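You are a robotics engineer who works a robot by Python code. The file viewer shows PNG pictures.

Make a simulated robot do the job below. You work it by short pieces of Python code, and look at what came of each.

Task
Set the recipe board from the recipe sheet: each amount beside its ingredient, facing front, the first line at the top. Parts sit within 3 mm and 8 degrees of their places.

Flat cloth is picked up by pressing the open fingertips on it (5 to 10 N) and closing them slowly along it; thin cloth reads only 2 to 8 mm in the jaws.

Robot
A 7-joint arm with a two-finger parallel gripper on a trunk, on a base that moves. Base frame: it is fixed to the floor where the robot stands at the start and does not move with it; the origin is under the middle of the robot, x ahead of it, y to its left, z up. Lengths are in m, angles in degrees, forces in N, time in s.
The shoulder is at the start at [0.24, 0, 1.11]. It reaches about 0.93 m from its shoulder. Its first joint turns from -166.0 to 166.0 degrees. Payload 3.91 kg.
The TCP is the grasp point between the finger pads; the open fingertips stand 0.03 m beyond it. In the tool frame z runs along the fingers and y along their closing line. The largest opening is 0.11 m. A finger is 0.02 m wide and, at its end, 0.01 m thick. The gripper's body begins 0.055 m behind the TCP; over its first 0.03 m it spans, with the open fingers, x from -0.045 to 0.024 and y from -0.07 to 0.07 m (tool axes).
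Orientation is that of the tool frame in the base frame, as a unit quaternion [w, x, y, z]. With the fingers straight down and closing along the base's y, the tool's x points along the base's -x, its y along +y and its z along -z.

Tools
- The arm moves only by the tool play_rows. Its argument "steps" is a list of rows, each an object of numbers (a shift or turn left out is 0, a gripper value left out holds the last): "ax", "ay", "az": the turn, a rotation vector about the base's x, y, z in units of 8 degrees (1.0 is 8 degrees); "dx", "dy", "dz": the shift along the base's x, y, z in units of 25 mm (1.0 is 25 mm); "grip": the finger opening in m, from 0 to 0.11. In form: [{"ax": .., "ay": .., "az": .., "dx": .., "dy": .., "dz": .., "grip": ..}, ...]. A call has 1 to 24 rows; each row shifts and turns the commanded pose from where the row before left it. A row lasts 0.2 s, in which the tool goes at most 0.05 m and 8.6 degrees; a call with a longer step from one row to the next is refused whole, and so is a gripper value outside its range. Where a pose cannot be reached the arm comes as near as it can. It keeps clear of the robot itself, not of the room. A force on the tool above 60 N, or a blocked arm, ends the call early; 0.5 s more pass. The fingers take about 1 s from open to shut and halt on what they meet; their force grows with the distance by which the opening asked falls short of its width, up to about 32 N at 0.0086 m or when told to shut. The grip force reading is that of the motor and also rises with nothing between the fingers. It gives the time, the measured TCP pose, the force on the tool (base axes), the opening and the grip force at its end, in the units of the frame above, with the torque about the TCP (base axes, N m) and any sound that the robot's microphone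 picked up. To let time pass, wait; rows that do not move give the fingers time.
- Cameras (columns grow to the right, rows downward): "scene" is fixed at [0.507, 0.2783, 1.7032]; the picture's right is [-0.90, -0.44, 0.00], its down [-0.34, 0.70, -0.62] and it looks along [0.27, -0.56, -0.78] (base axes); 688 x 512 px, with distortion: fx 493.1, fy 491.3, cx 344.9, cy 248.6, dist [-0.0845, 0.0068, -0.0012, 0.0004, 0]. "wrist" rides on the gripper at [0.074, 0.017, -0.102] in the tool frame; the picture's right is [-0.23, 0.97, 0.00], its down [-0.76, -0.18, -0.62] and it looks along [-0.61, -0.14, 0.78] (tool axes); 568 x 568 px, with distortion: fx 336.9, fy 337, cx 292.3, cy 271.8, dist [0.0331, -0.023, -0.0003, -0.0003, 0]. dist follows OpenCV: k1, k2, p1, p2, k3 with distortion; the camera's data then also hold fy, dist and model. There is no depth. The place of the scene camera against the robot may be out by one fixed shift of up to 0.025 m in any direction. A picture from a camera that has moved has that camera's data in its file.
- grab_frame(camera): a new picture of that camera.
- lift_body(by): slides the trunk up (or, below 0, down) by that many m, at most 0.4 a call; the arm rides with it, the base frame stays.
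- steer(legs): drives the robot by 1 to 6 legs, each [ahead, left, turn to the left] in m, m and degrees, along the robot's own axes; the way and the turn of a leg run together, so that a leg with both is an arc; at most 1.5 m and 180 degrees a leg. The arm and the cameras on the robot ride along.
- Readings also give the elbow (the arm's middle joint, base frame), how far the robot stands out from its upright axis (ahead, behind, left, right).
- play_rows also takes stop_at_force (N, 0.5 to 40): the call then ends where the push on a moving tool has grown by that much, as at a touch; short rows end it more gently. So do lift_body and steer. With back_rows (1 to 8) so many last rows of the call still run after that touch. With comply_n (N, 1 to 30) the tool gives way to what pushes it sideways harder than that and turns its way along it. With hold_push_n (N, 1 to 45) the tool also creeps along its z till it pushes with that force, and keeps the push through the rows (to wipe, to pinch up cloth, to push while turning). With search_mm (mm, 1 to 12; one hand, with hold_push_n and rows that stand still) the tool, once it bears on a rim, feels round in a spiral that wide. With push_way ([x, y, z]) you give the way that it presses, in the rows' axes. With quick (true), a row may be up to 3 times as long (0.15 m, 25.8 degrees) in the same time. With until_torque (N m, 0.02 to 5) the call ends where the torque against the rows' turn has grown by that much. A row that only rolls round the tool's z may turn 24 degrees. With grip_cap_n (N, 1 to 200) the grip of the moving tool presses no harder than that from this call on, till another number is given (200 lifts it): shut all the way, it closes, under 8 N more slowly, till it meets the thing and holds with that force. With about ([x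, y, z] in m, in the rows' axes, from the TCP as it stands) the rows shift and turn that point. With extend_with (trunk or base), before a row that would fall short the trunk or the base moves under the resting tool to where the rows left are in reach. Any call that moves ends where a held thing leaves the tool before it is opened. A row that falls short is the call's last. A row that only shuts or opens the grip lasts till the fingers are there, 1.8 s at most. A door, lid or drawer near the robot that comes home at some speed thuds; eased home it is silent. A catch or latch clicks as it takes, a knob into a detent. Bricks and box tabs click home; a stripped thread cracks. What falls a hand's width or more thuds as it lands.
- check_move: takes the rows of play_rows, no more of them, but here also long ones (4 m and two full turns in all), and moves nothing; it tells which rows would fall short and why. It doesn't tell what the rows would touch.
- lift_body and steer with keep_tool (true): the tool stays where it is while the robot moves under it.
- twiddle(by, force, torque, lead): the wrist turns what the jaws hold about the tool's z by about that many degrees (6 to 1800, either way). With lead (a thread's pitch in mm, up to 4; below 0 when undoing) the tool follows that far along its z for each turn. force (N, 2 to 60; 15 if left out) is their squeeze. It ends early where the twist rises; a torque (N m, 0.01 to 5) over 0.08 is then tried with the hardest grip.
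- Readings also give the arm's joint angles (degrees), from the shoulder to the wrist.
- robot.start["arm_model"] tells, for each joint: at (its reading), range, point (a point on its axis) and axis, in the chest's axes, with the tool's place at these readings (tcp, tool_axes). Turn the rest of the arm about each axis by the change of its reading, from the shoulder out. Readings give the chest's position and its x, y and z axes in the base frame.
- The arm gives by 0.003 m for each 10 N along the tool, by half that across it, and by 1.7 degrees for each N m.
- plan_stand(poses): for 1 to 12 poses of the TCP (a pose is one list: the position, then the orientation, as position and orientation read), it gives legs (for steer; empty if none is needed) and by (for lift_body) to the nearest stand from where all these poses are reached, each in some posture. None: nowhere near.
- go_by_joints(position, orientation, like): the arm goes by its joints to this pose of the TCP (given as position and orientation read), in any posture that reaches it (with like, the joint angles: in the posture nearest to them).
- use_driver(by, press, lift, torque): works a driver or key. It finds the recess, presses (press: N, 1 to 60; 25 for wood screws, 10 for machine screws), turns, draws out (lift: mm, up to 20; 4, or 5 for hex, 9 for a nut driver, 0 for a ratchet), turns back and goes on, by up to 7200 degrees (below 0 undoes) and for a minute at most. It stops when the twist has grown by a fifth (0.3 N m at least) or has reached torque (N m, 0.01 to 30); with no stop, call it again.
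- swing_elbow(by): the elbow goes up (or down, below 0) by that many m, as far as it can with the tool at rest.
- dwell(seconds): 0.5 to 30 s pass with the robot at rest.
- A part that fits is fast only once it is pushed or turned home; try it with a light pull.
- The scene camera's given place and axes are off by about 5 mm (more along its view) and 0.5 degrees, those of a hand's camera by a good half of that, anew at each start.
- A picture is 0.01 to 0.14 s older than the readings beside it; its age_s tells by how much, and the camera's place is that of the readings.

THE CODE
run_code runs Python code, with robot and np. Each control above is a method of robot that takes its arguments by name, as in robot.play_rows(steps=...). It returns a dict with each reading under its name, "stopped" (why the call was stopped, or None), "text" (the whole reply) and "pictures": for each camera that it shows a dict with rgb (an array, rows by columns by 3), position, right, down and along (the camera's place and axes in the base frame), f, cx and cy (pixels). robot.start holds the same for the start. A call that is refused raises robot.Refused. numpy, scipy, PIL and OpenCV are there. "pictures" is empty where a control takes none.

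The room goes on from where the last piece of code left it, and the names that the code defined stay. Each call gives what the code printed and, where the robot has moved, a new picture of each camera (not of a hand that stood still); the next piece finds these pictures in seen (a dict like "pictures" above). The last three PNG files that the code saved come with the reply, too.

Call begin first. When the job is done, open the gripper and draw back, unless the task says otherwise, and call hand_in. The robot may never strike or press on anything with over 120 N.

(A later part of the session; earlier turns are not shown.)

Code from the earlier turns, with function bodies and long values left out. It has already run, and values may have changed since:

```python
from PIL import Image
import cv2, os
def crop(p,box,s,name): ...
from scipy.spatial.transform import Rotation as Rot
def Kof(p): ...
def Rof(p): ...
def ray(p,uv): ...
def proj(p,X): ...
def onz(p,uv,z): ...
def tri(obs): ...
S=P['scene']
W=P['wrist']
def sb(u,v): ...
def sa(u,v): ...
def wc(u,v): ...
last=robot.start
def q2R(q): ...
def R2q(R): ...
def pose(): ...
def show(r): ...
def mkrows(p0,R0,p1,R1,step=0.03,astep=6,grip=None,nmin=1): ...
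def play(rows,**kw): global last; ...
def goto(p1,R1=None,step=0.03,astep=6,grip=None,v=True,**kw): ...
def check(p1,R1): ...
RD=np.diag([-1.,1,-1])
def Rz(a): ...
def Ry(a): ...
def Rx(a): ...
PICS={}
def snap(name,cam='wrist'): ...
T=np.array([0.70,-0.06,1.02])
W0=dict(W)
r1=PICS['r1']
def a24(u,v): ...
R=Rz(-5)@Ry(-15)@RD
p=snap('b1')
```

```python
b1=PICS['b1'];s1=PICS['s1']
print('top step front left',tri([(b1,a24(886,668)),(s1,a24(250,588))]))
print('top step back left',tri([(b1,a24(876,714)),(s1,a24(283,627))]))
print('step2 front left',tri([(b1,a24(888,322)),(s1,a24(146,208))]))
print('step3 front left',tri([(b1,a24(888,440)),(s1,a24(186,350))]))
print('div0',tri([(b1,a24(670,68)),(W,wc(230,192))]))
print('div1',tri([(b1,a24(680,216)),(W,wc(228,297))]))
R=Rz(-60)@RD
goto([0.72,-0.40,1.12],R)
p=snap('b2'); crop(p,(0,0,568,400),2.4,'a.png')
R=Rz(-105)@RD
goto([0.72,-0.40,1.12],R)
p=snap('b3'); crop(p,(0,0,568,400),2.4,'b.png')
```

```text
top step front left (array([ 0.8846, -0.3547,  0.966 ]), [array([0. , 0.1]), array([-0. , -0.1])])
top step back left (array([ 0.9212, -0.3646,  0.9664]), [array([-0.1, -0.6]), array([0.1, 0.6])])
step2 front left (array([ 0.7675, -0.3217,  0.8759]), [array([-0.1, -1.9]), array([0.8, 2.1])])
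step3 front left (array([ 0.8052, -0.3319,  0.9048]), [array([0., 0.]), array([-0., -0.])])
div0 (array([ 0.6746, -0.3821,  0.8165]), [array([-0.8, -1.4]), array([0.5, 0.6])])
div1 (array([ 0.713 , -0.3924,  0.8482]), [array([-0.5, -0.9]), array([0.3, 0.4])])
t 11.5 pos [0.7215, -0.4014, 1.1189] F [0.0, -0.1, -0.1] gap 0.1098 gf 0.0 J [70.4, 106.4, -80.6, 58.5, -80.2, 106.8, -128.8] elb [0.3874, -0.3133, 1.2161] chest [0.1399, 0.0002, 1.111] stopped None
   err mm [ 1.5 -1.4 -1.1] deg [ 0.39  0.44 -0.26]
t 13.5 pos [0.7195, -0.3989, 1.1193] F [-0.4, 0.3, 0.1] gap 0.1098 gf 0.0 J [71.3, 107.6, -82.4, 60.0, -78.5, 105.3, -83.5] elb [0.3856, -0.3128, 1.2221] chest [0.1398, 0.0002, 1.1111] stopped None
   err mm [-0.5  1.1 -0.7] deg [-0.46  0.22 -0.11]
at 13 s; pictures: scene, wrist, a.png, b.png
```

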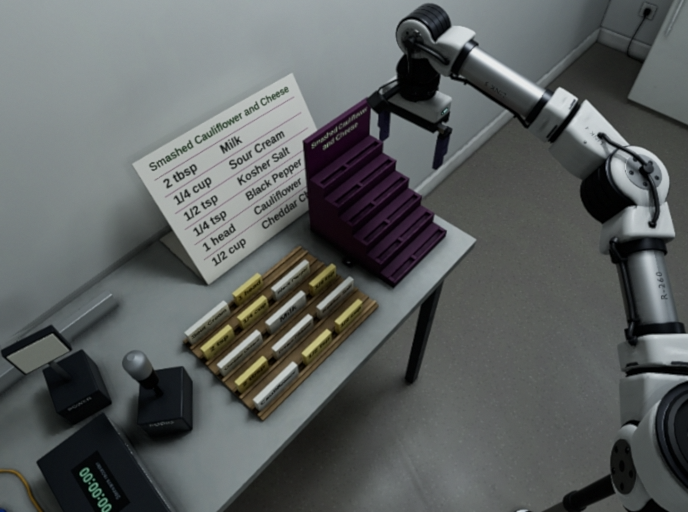

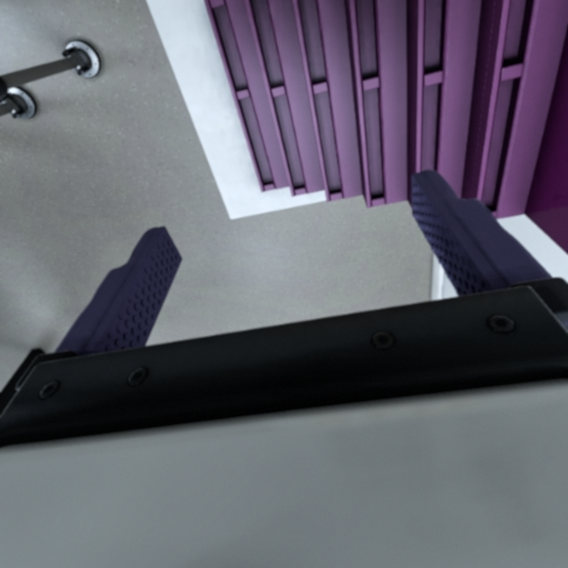

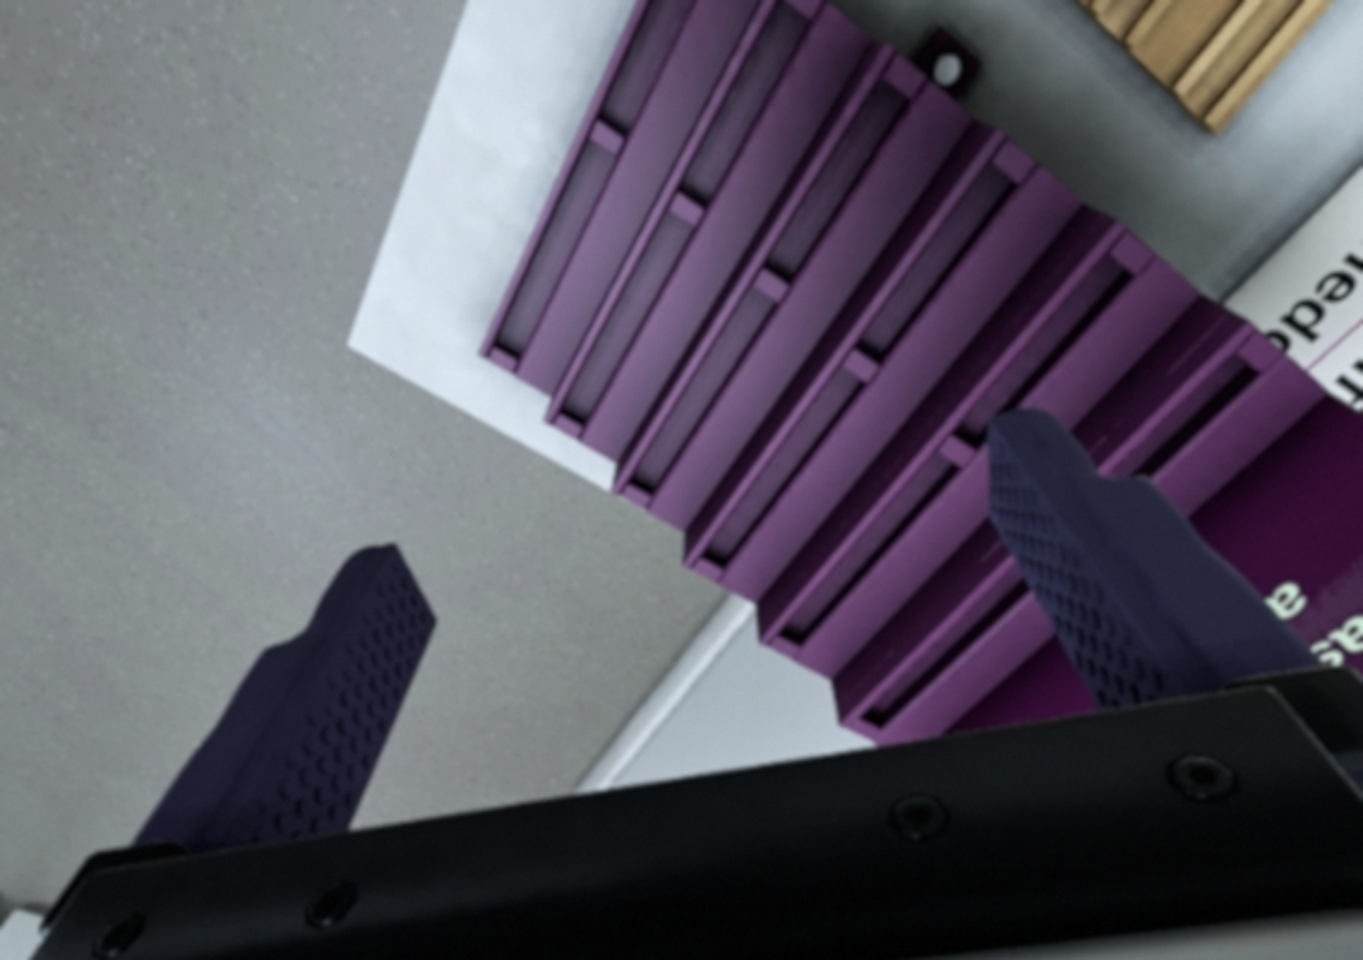

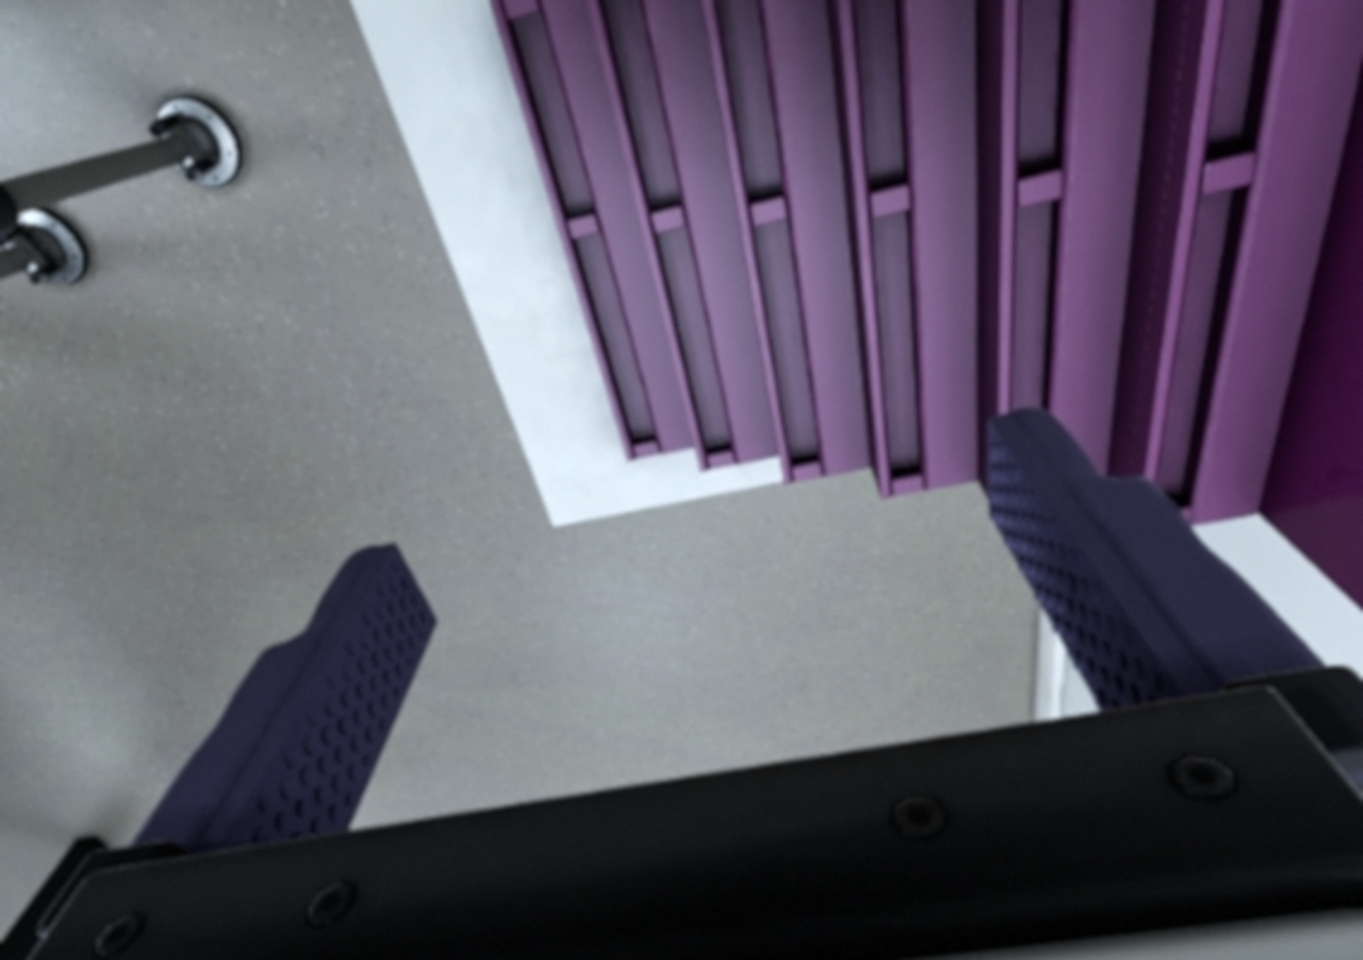

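```python
def onplane(p,uv,X0,n):
    o,d=ray(p,uv); n=np.array(n); return o+d*((np.array(X0)-o)@n)/(d@n)
nb=Rz(-15.5)@[1,0,0]
print('header top',onplane(s1,a24(20,828),[0.9212,-0.3646,0.9664],nb))
print('header top scene',onplane(S,sa(652,292),[0.9212,-0.3646,0.9664],nb), onplane(S,sa(668,412),[0.9212,-0.3646,0.9664],nb))
R=Rz(-105)@RD
goto([0.76,-0.32,1.12],R)
p=snap('b4'); crop(p,(0,0,568,400),2.4,'a.png')
goto([0.70,-0.33,1.02],R)
p=snap('b5'); crop(p,(0,0,568,400),2.4,'b.png')
goto([0.76,-0.17,1.02],R)
p=snap('b6'); crop(p,(0,0,568,400),2.4,'c.png')
```

```text
header top [ 0.8953 -0.458   1.0603]
header top scene [ 0.916  -0.3833  1.0712] [ 0.9145 -0.3888  0.9741]
t 14.5 pos [0.7592, -0.3198, 1.1207] F [0.9, -1.1, 0.0] gap 0.1098 gf 0.0 J [65.8, 108.1, -81.9, 64.7, -76.9, 104.4, -73.5] elb [0.4121, -0.2961, 1.2288] chest [0.1398, 0.0002, 1.1111] stopped None
   err mm [-0.8  0.2  0.7] deg [-0.2  -0.3   0.46]
t 15.7 pos [0.6988, -0.3297, 1.0197] F [0.6, 0.5, 0.5] gap 0.1098 gf 0.1 J [79.3, 100.4, -84.3, 85.3, -79.8, 96.3, -67.8] elb [0.3378, -0.3388, 1.1823] chest [0.1398, 0.0002, 1.1111] stopped None
   err mm [-1.2  0.3 -0.3] deg [ 0.21 -0.27  0.05]
t 17.4 pos [0.7607, -0.1697, 1.02] F [0.2, -0.8, 0.8] gap 0.1098 gf 0.2 J [63.7, 102.0, -85.4, 89.3, -77.9, 95.2, -48.3] elb [0.4273, -0.3009, 1.187] chest [0.1397, 0.0001, 1.1111] stopped None
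   err mm [0.7 0.3 0. ] deg [-0.19  0.43 -0.11]
at 17 s; pictures: scene, wrist, a.png, b.png, c.png
```

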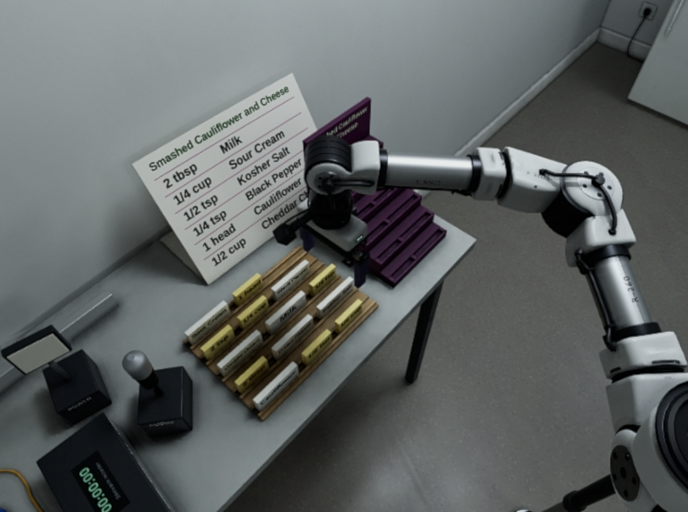

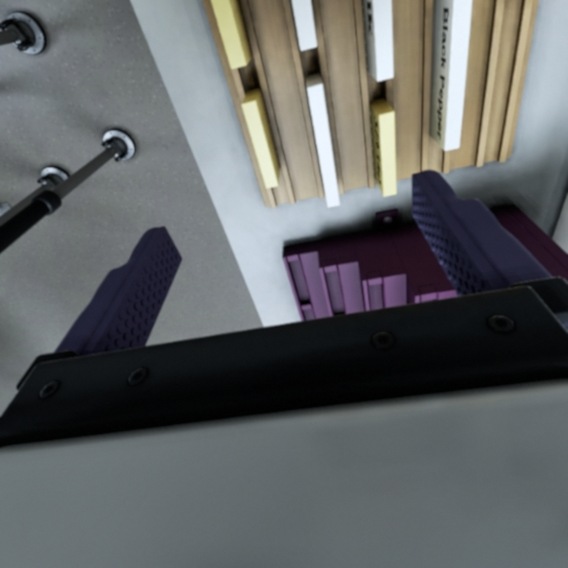

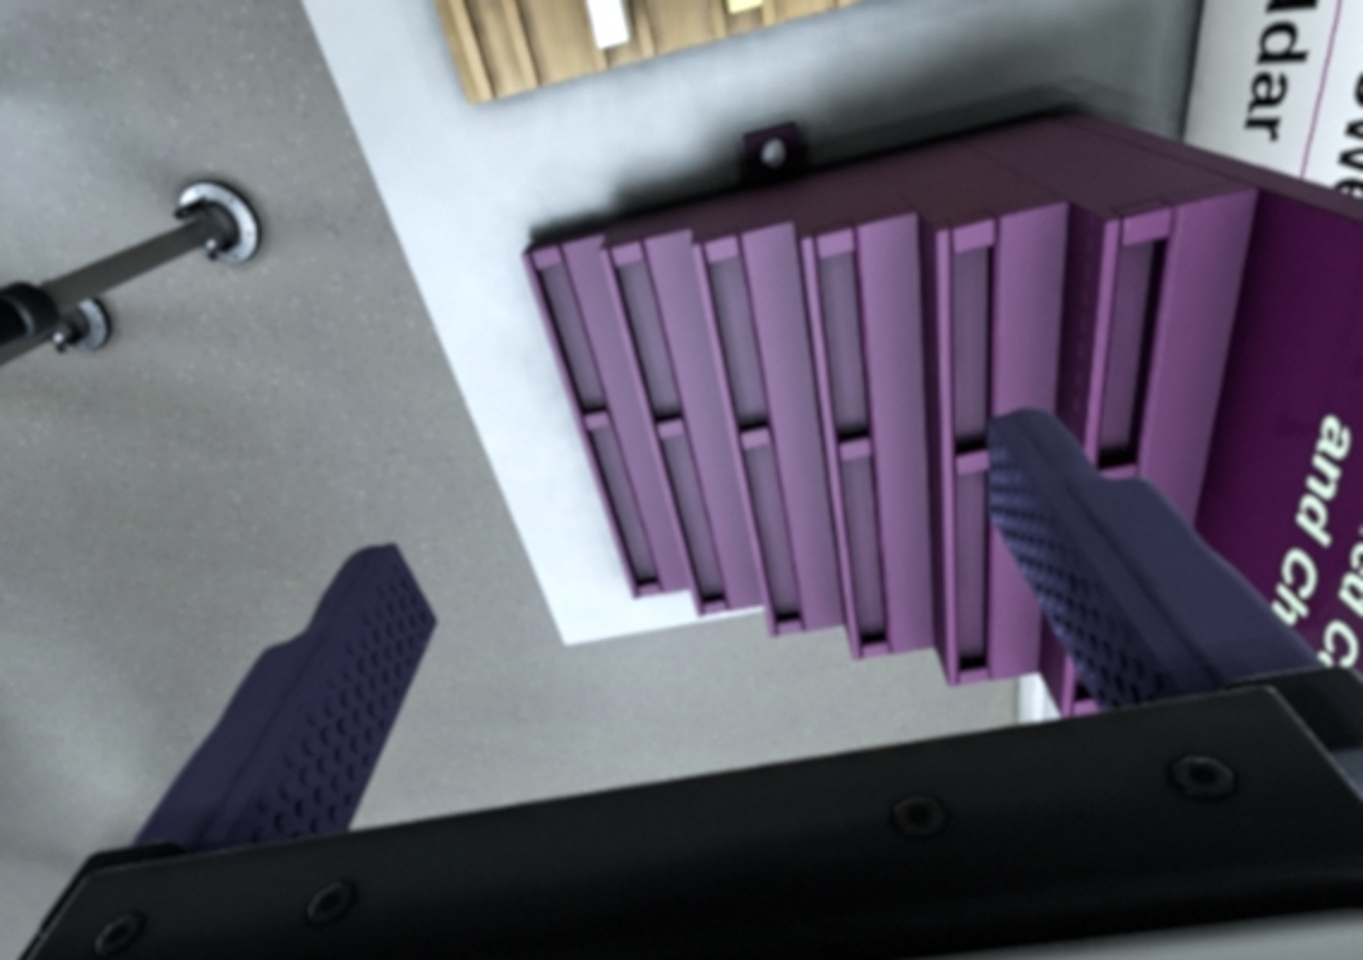

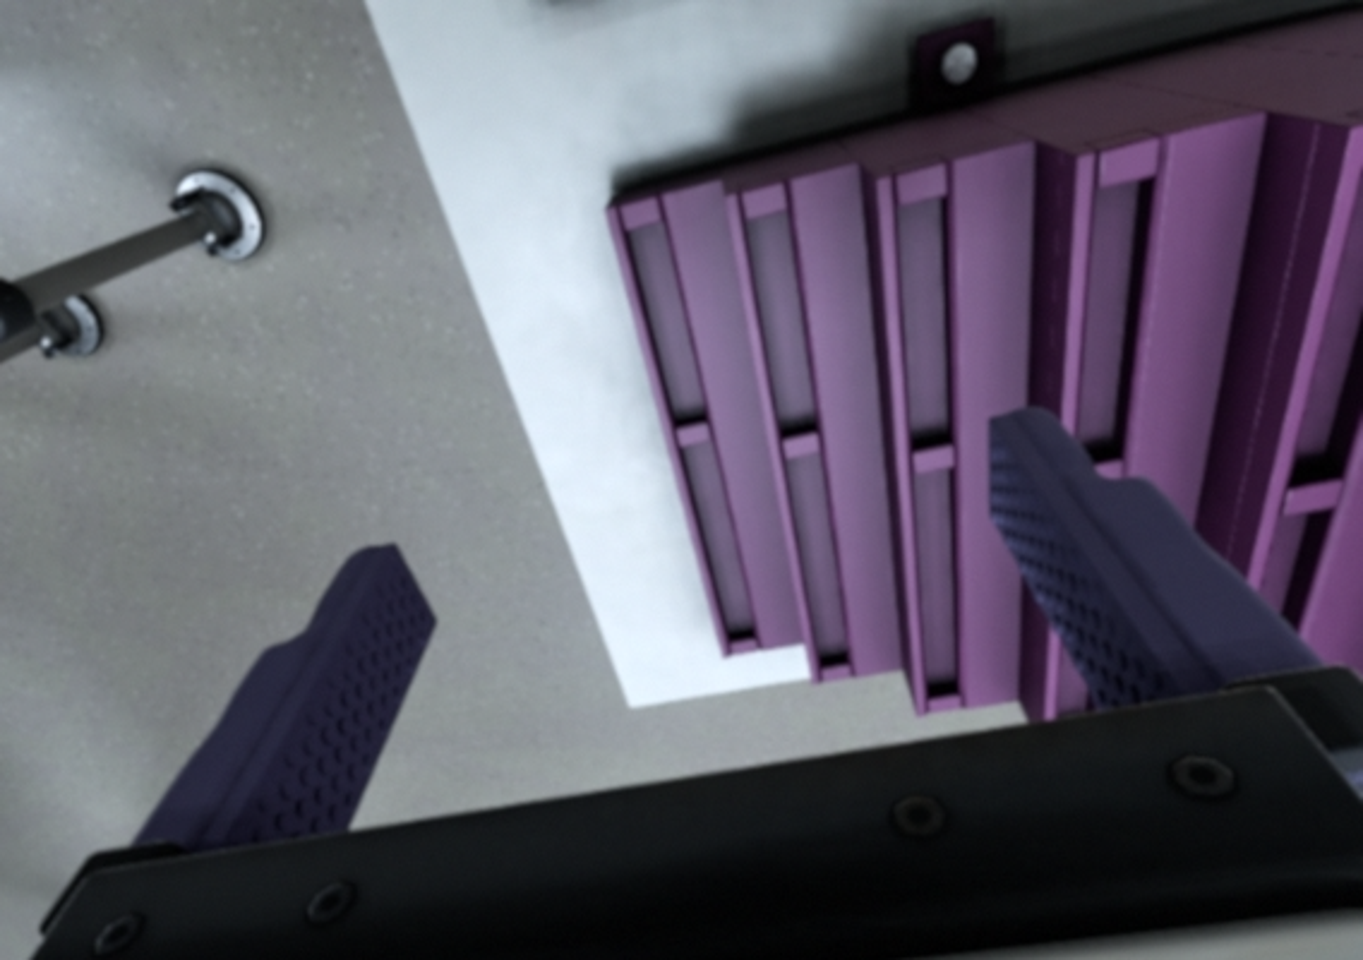

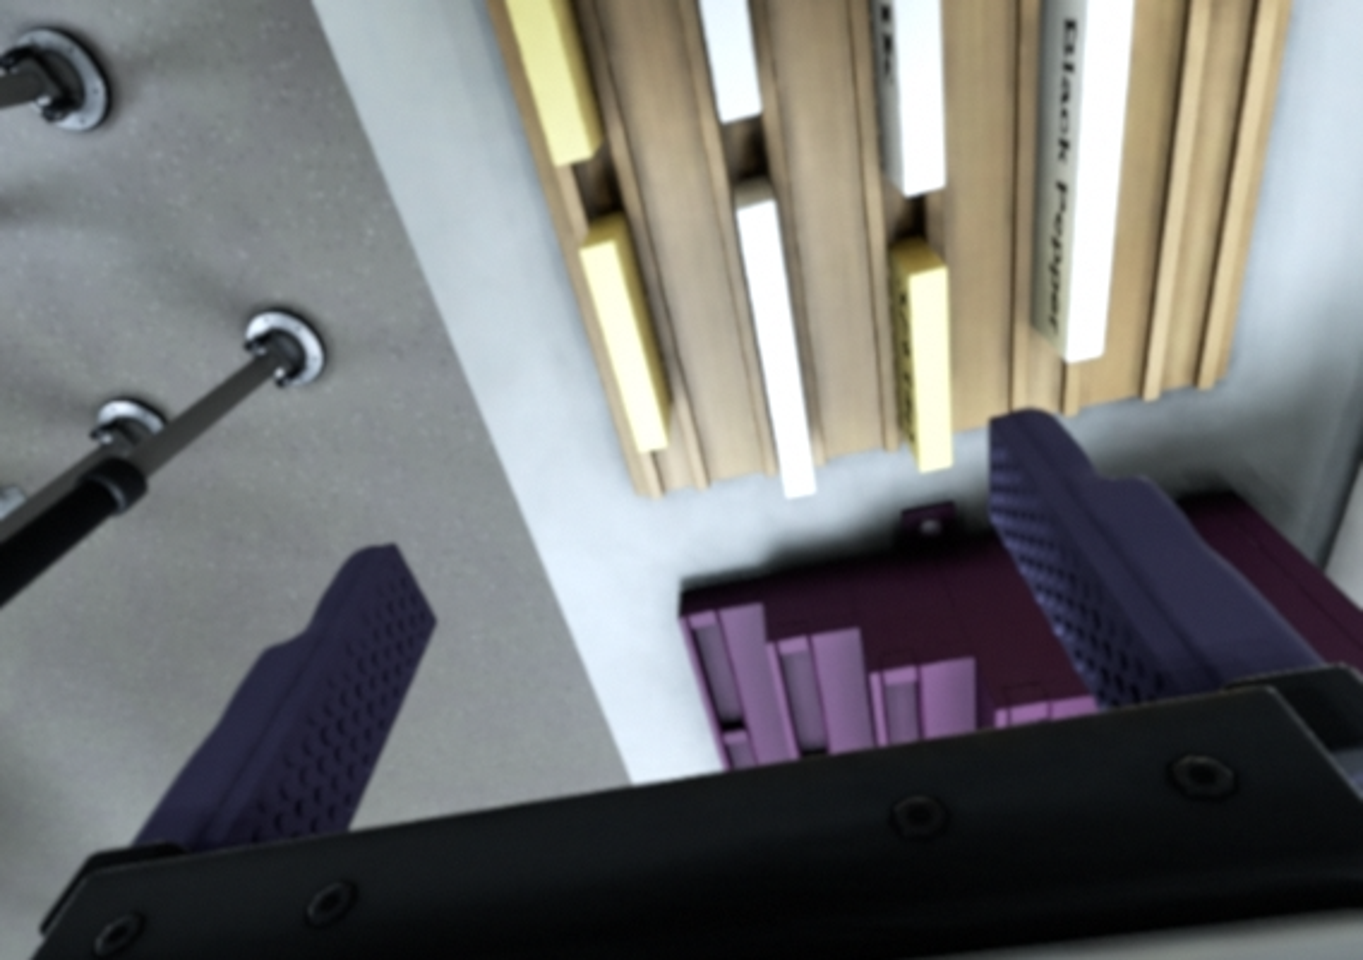

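```python
R=Rz(-105)@RD
goto([0.83,-0.02,0.99],R)
p=snap('r4'); crop(p,(0,0,568,400),2.4,'a.png')
goto([0.80,-0.09,0.95],R); snap('r5')
goto([0.87,-0.07,1.02],Rz(-150)@RD); p=snap('r6'); crop(p,(0,0,568,400),2.4,'b.png')
goto([0.83,-0.12,1.02],Rz(-195)@RD); p=snap('r7'); crop(p,(0,0,568,400),2.4,'c.png')
```

```text
t 19.1 pos [0.8299, -0.0204, 0.9897] F [0.3, 0.4, 0.2] gap 0.1098 gf 0.0 J [42.5, 100.2, -89.7, 80.0, -79.8, 92.2, -37.3] elb [0.5239, -0.2131, 1.1741] chest [0.1398, 0.0002, 1.1111] stopped None
   err mm [-0.1 -0.4 -0.3] deg [ 0.2   0.3  -0.21]
t 20.1 pos [0.8002, -0.0907, 0.9512] F [0.2, -0.8, -0.1] gap 0.1098 gf 0.1 J [53.1, 97.6, -91.4, 87.6, -82.2, 88.9, -40.8] elb [0.4802, -0.2613, 1.1609] chest [0.1398, 0.0001, 1.1111] stopped None
   err mm [ 0.2 -0.7  1.2] deg [ 0.25  0.05 -0.11]
t 22.1 pos [0.8694, -0.0704, 1.0197] F [0.7, 0.5, 0.4] gap 0.1098 gf 0.0 J [39.8, 103.2, -91.6, 65.7, -77.5, 94.0, -4.0] elb [0.5319, -0.199, 1.1934] chest [0.1399, 0.0004, 1.111] stopped None
   err mm [-0.6 -0.4 -0.3] deg [-0.11 -0.03  0.27]
t 24.1 pos [0.8321, -0.1194, 1.0197] F [-0.5, 0.0, 0.8] gap 0.1098 gf 0.0 J [49.6, 105.8, -93.0, 75.2, -74.3, 91.4, 40.6] elb [0.4932, -0.2405, 1.2074] chest [0.1398, 0.0002, 1.1111] stopped None
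   err mm [ 2.1  0.6 -0.3] deg [-0.58 -0.04 -0.29]
at 24 s; pictures: scene, wrist, a.png, b.png, c.png
```

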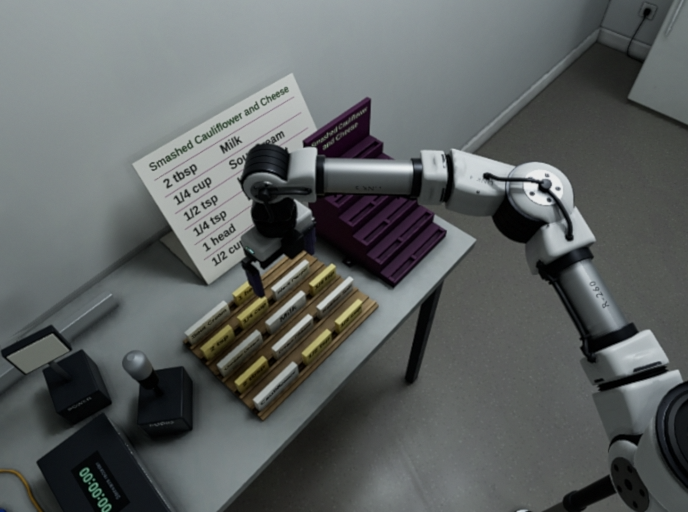

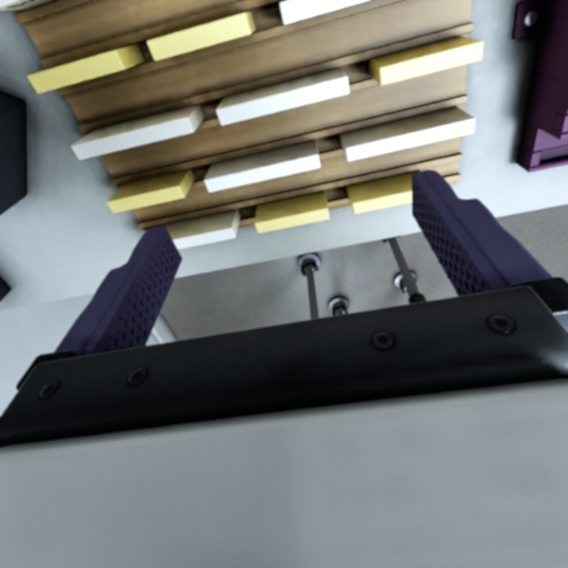

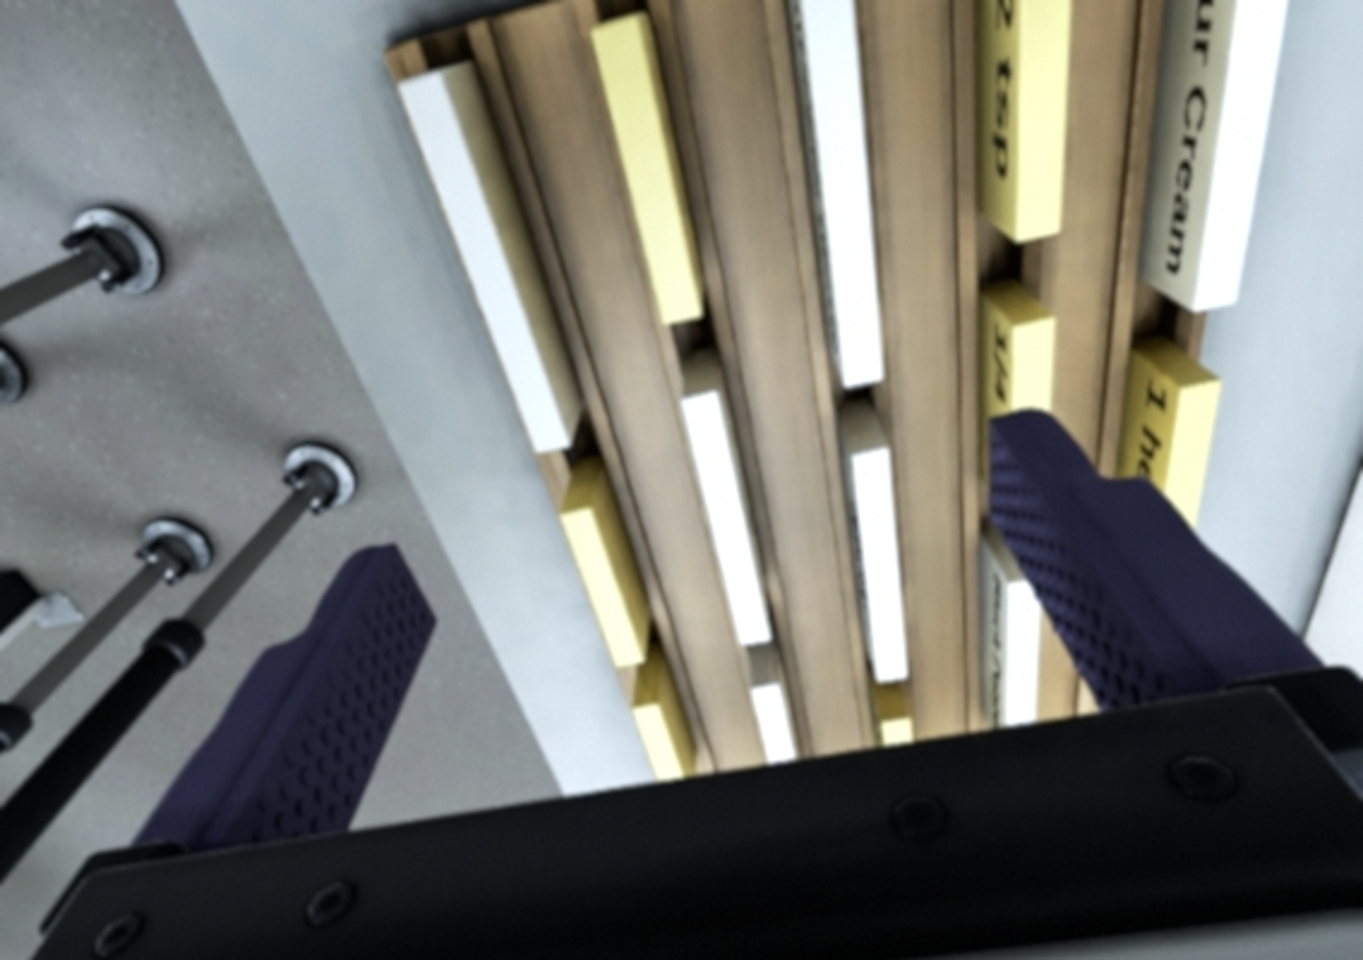

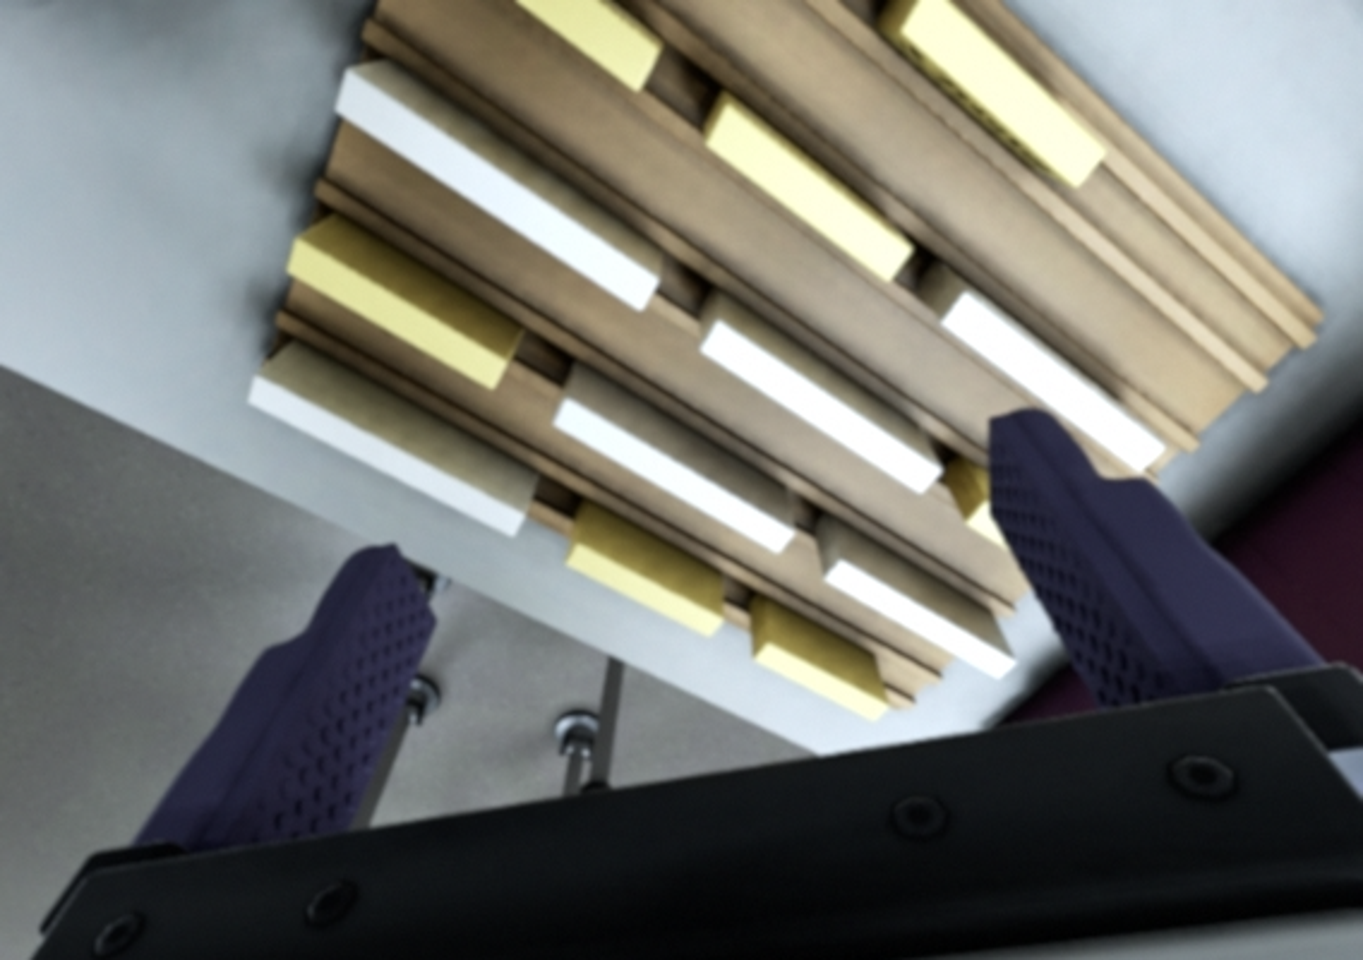

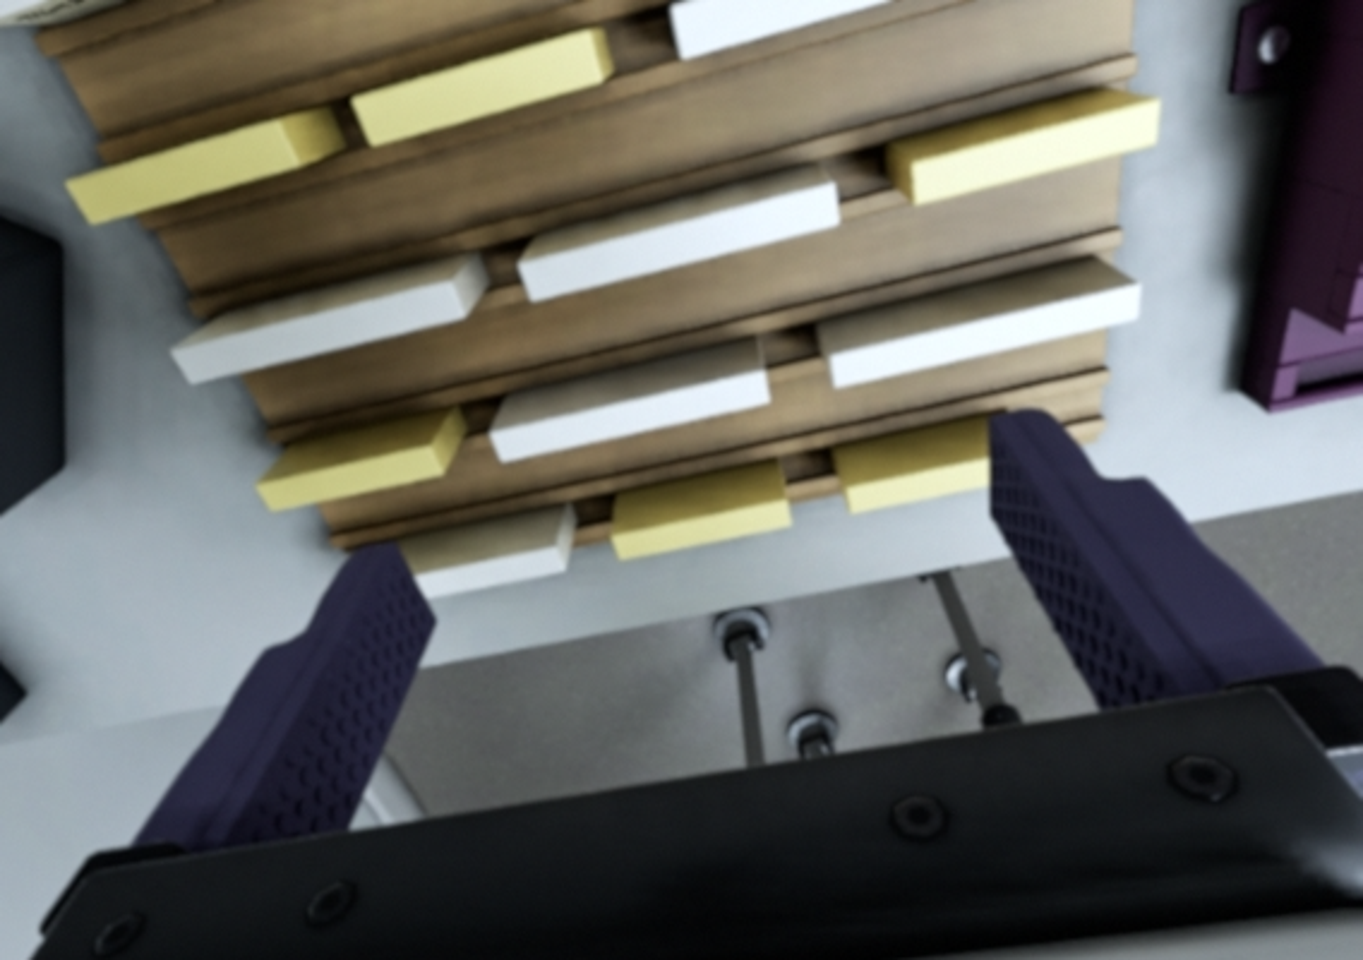

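```python
from scipy.ndimage import map_coordinates, gaussian_filter
init={'1/2 cup':('r2',(278,228),(517,240)),'1/2 tsp':('r2',(585,246),(810,257)),'Cauliflower':('r2',(877,262),(1193,276)),
'Kosher Salt':('r2',(230,385),(525,399)),'Cream Cheese':('r2',(590,403),(875,415)),'2 tbsp':('r2',(936,420),(1133,427)),
'1/4 tsp':('r2',(273,515),(458,522)),'Milk':('r2',(518,528),(773,537)),'Cheddar Cheese':('r3',(725,432),(1030,441)),
'Black Pepper':('r3',(209,542),(488,551)),'1/4 cup':('r3',(549,554),(738,560)),'2 tsp':('r3',(797,563),(983,568)),
'1 head':('r3',(486,655),(656,660)),'Sour Cream':('r3',(712,663),(952,668))}
names=list(init)
T0={}
for k,(v,a,b) in init.items():
    A=onz(PICS[v],a24(*a),0.846);B=onz(PICS[v],a24(*b),0.846)
    d=B-A; yaw=np.degrees(np.arctan2(d[1],d[0]))-90
    c=(A+B)/2-0.005*(Rz(yaw)@[1,0,0])
    T0[k]=(c[0],c[1],yaw,np.linalg.norm(d)); print(k,np.round(T0[k],4))
# gripper mask (open)
def gmask_open():
    m=np.zeros((568,568),np.uint8)
    poly=np.array([(0,900),(60,850),(130,835),(255,645),(300,625),(345,545),(400,535),(445,620),(360,825),(1090,705),(980,515),(982,412),(1045,400),(1105,470),(1150,472),(1210,545),(1325,660),(1363,660),(1363,1363),(0,1363)])/2.4
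    cv2.fillPoly(m,[poly.astype(np.int32)],1)
    return cv2.dilate(m,np.ones((9,9),np.uint8))>0
GM=gmask_open()
def cam(p,he):
    R=Rof(p); return p['position']+R@he[3:6], R@Rot.from_rotvec(he[:3]).as_matrix()
def proj2(p,X,he):
    o,R=cam(p,he); Y=(np.atleast_2d(X)-o)@R
    x=Y[:,0]/Y[:,2];y=Y[:,1]/Y[:,2];k1,k2,p1,p2,k3=p['dist'];r2=x*x+y*y
    s=1+k1*r2+k2*r2*r2
    xd=x*s+2*p1*x*y+p2*(r2+2*x*x);yd=y*s+p1*(r2+2*y*y)+2*p2*x*y
    uv=np.c_[p['f']*xd+p['cx'],p['fy']*yd+p['cy']]
    uv[(Y[:,2]<0.02)|(r2>2.0)]=-999
    return uv
def lum(p):
    if 'L' not in p: p['L']=gaussian_filter(p['rgb'].astype(float)@[.35,.45,.2],0.6)
    return p['L']
def findedges(p,X,Xout,he,rng,mask=GM,pol=1,thr=4,img=None,Xt=None):
    # X: points on edge; Xout: points slightly towards 'outside'; pol=1: inside brighter
    uv=proj2(p,X,he); uo=proj2(p,Xout,he); ut=proj2(p,Xt,he)
    t=ut-uv; t/=np.linalg.norm(t,axis=1)[:,None]+1e-12
    n=np.c_[t[:,1],-t[:,0]]; n*=np.sign(((uo-uv)*n).sum(1))[:,None]
    L=lum(p) if img is None else img; H,Wd=L.shape
    s=np.arange(-rng-1,rng+1.01,0.25)
    ok=(uv[:,0]>rng+3)&(uv[:,0]<Wd-rng-4)&(uv[:,1]>rng+3)&(uv[:,1]<H-rng-4)
    if mask is not None: ok&=~mask[np.clip(uv[:,1].astype(int),0,H-1),np.clip(uv[:,0].astype(int),0,Wd-1)]
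    prof=0
    for dt in(-1,0,1):
        Q=uv[:,None,:]+s[None,:,None]*n[:,None,:]+dt*t[:,None,:]
        prof=prof+map_coordinates(L,[Q[...,1],Q[...,0]],order=1,mode='nearest')/3
    g=-(prof[:,4:]-prof[:,:-4])*np.reshape(pol,(-1,1)); g=gaussian_filter(g,(0,1.5)); ss=s[2:-2]
    i=g.argmax(1); ok&=(i>0)&(i<len(ss)-1); i=np.clip(i,1,len(ss)-2); r=np.arange(len(i))
    a,b,c=g[r,i-1],g[r,i],g[r,i+1]; off=ss[i]+0.25*0.5*(a-c)/(a-2*b+c-1e-9)
    ok&=b>thr
    return ok,uv+off[:,None]*n,n,b
# tile edge samples in normalised coords (a: thickness dir -1..1, b: length dir -1..1)
sm=[]
for b in np.linspace(-.85,.85,12): sm+= [(1,b,1,0),(-1,b,-1,0)]
for a in (-.45,0,.45): sm+=[(a,1,0,1),(a,-1,0,-1)]
sm=np.array(sm)
isW=np.array([not k[0].isdigit() for k in names])
def tile_pts(x):
    zt,th,Ly,Lw=x[6:10]; out=[];oo=[];tt=[]
    for i in range(14):
        cx,cy,yaw=x[10+3*i:13+3*i]; L=Lw if isW[i] else Ly
        n=np.array([np.cos(yaw),np.sin(yaw),0]);u=np.array([-np.sin(yaw),np.cos(yaw),0])
        X=np.array([cx,cy,zt])+sm[:,:1]*th/2*n+sm[:,1:2]*L/2*u
        out.append(X);oo.append(X+1e-3*(sm[:,2:3]*n+sm[:,3:4]*u));tt.append(X+1e-3*(sm[:,3:4]*n+sm[:,2:3]*u))
    return np.vstack(out),np.vstack(oo),np.vstack(tt)
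x=np.r_[np.zeros(6),0.846,0.010,0.064,0.09,np.ravel([[T0[k][0],T0[k][1],np.radians(-16)] for k in names])]
x[8]=np.mean([T0[k][3] for k,w in zip(names,isW) if not w]);x[9]=np.mean([T0[k][3] for k,w in zip(names,isW) if w])
def overlay(p,X,he,name,s=2.4,box=(0,0,568,400),extra=None):
    im=np.array(Image.fromarray(p['rgb']).crop(box).resize((int((box[2]-box[0])*s),int((box[3]-box[1])*s)),Image.BICUBIC))
    for pts,col in [(proj2(p,X,he),(255,0,0))]+([(extra,(0,255,0))] if extra is not None else []):
        for u,v in pts:
            if -50<u<800 and -50<v<800: cv2.circle(im,(int(((u+.5-box[0])*s-.5)*16),int(((v+.5-box[1])*s-.5)*16)),24,col,-1,cv2.LINE_AA,4)
    Image.fromarray(im).save(name)
overlay(PICS['r7'],tile_pts(x)[0],x[:6],'a.png');overlay(PICS['r4'],tile_pts(x)[0],x[:6],'b.png')
```

```text
1/2 cup [  0.735   -0.1761 -15.1522   0.0723]
1/2 tsp [  0.7598  -0.0876 -15.3429   0.0699]
Cauliflower [  0.7885   0.0146 -15.4149   0.1   ]
Kosher Salt [  0.7787  -0.2048 -15.305    0.0999]
Cream Cheese [  0.8113  -0.0869 -15.3143   0.0999]
2 tbsp [  0.8404   0.0157 -15.2132   0.0699]
1/4 tsp [  0.8226  -0.2324 -15.072    0.0695]
Milk [  0.852   -0.1296 -15.0729   0.0989]
Cheddar Cheese [  0.8845  -0.011  -15.353    0.1018]
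Black Pepper [  0.8826  -0.2034 -15.3736   0.1004]
1/4 cup [  0.9115  -0.0999 -15.4706   0.07  ]
2 tsp [  0.9364  -0.0115 -15.2994   0.0695]
1 head [  0.951   -0.142  -15.5448   0.0691]
Sour Cream [  0.9798  -0.0391 -14.9086   0.0988]
at 24 s; pictures: a.png, b.png
```

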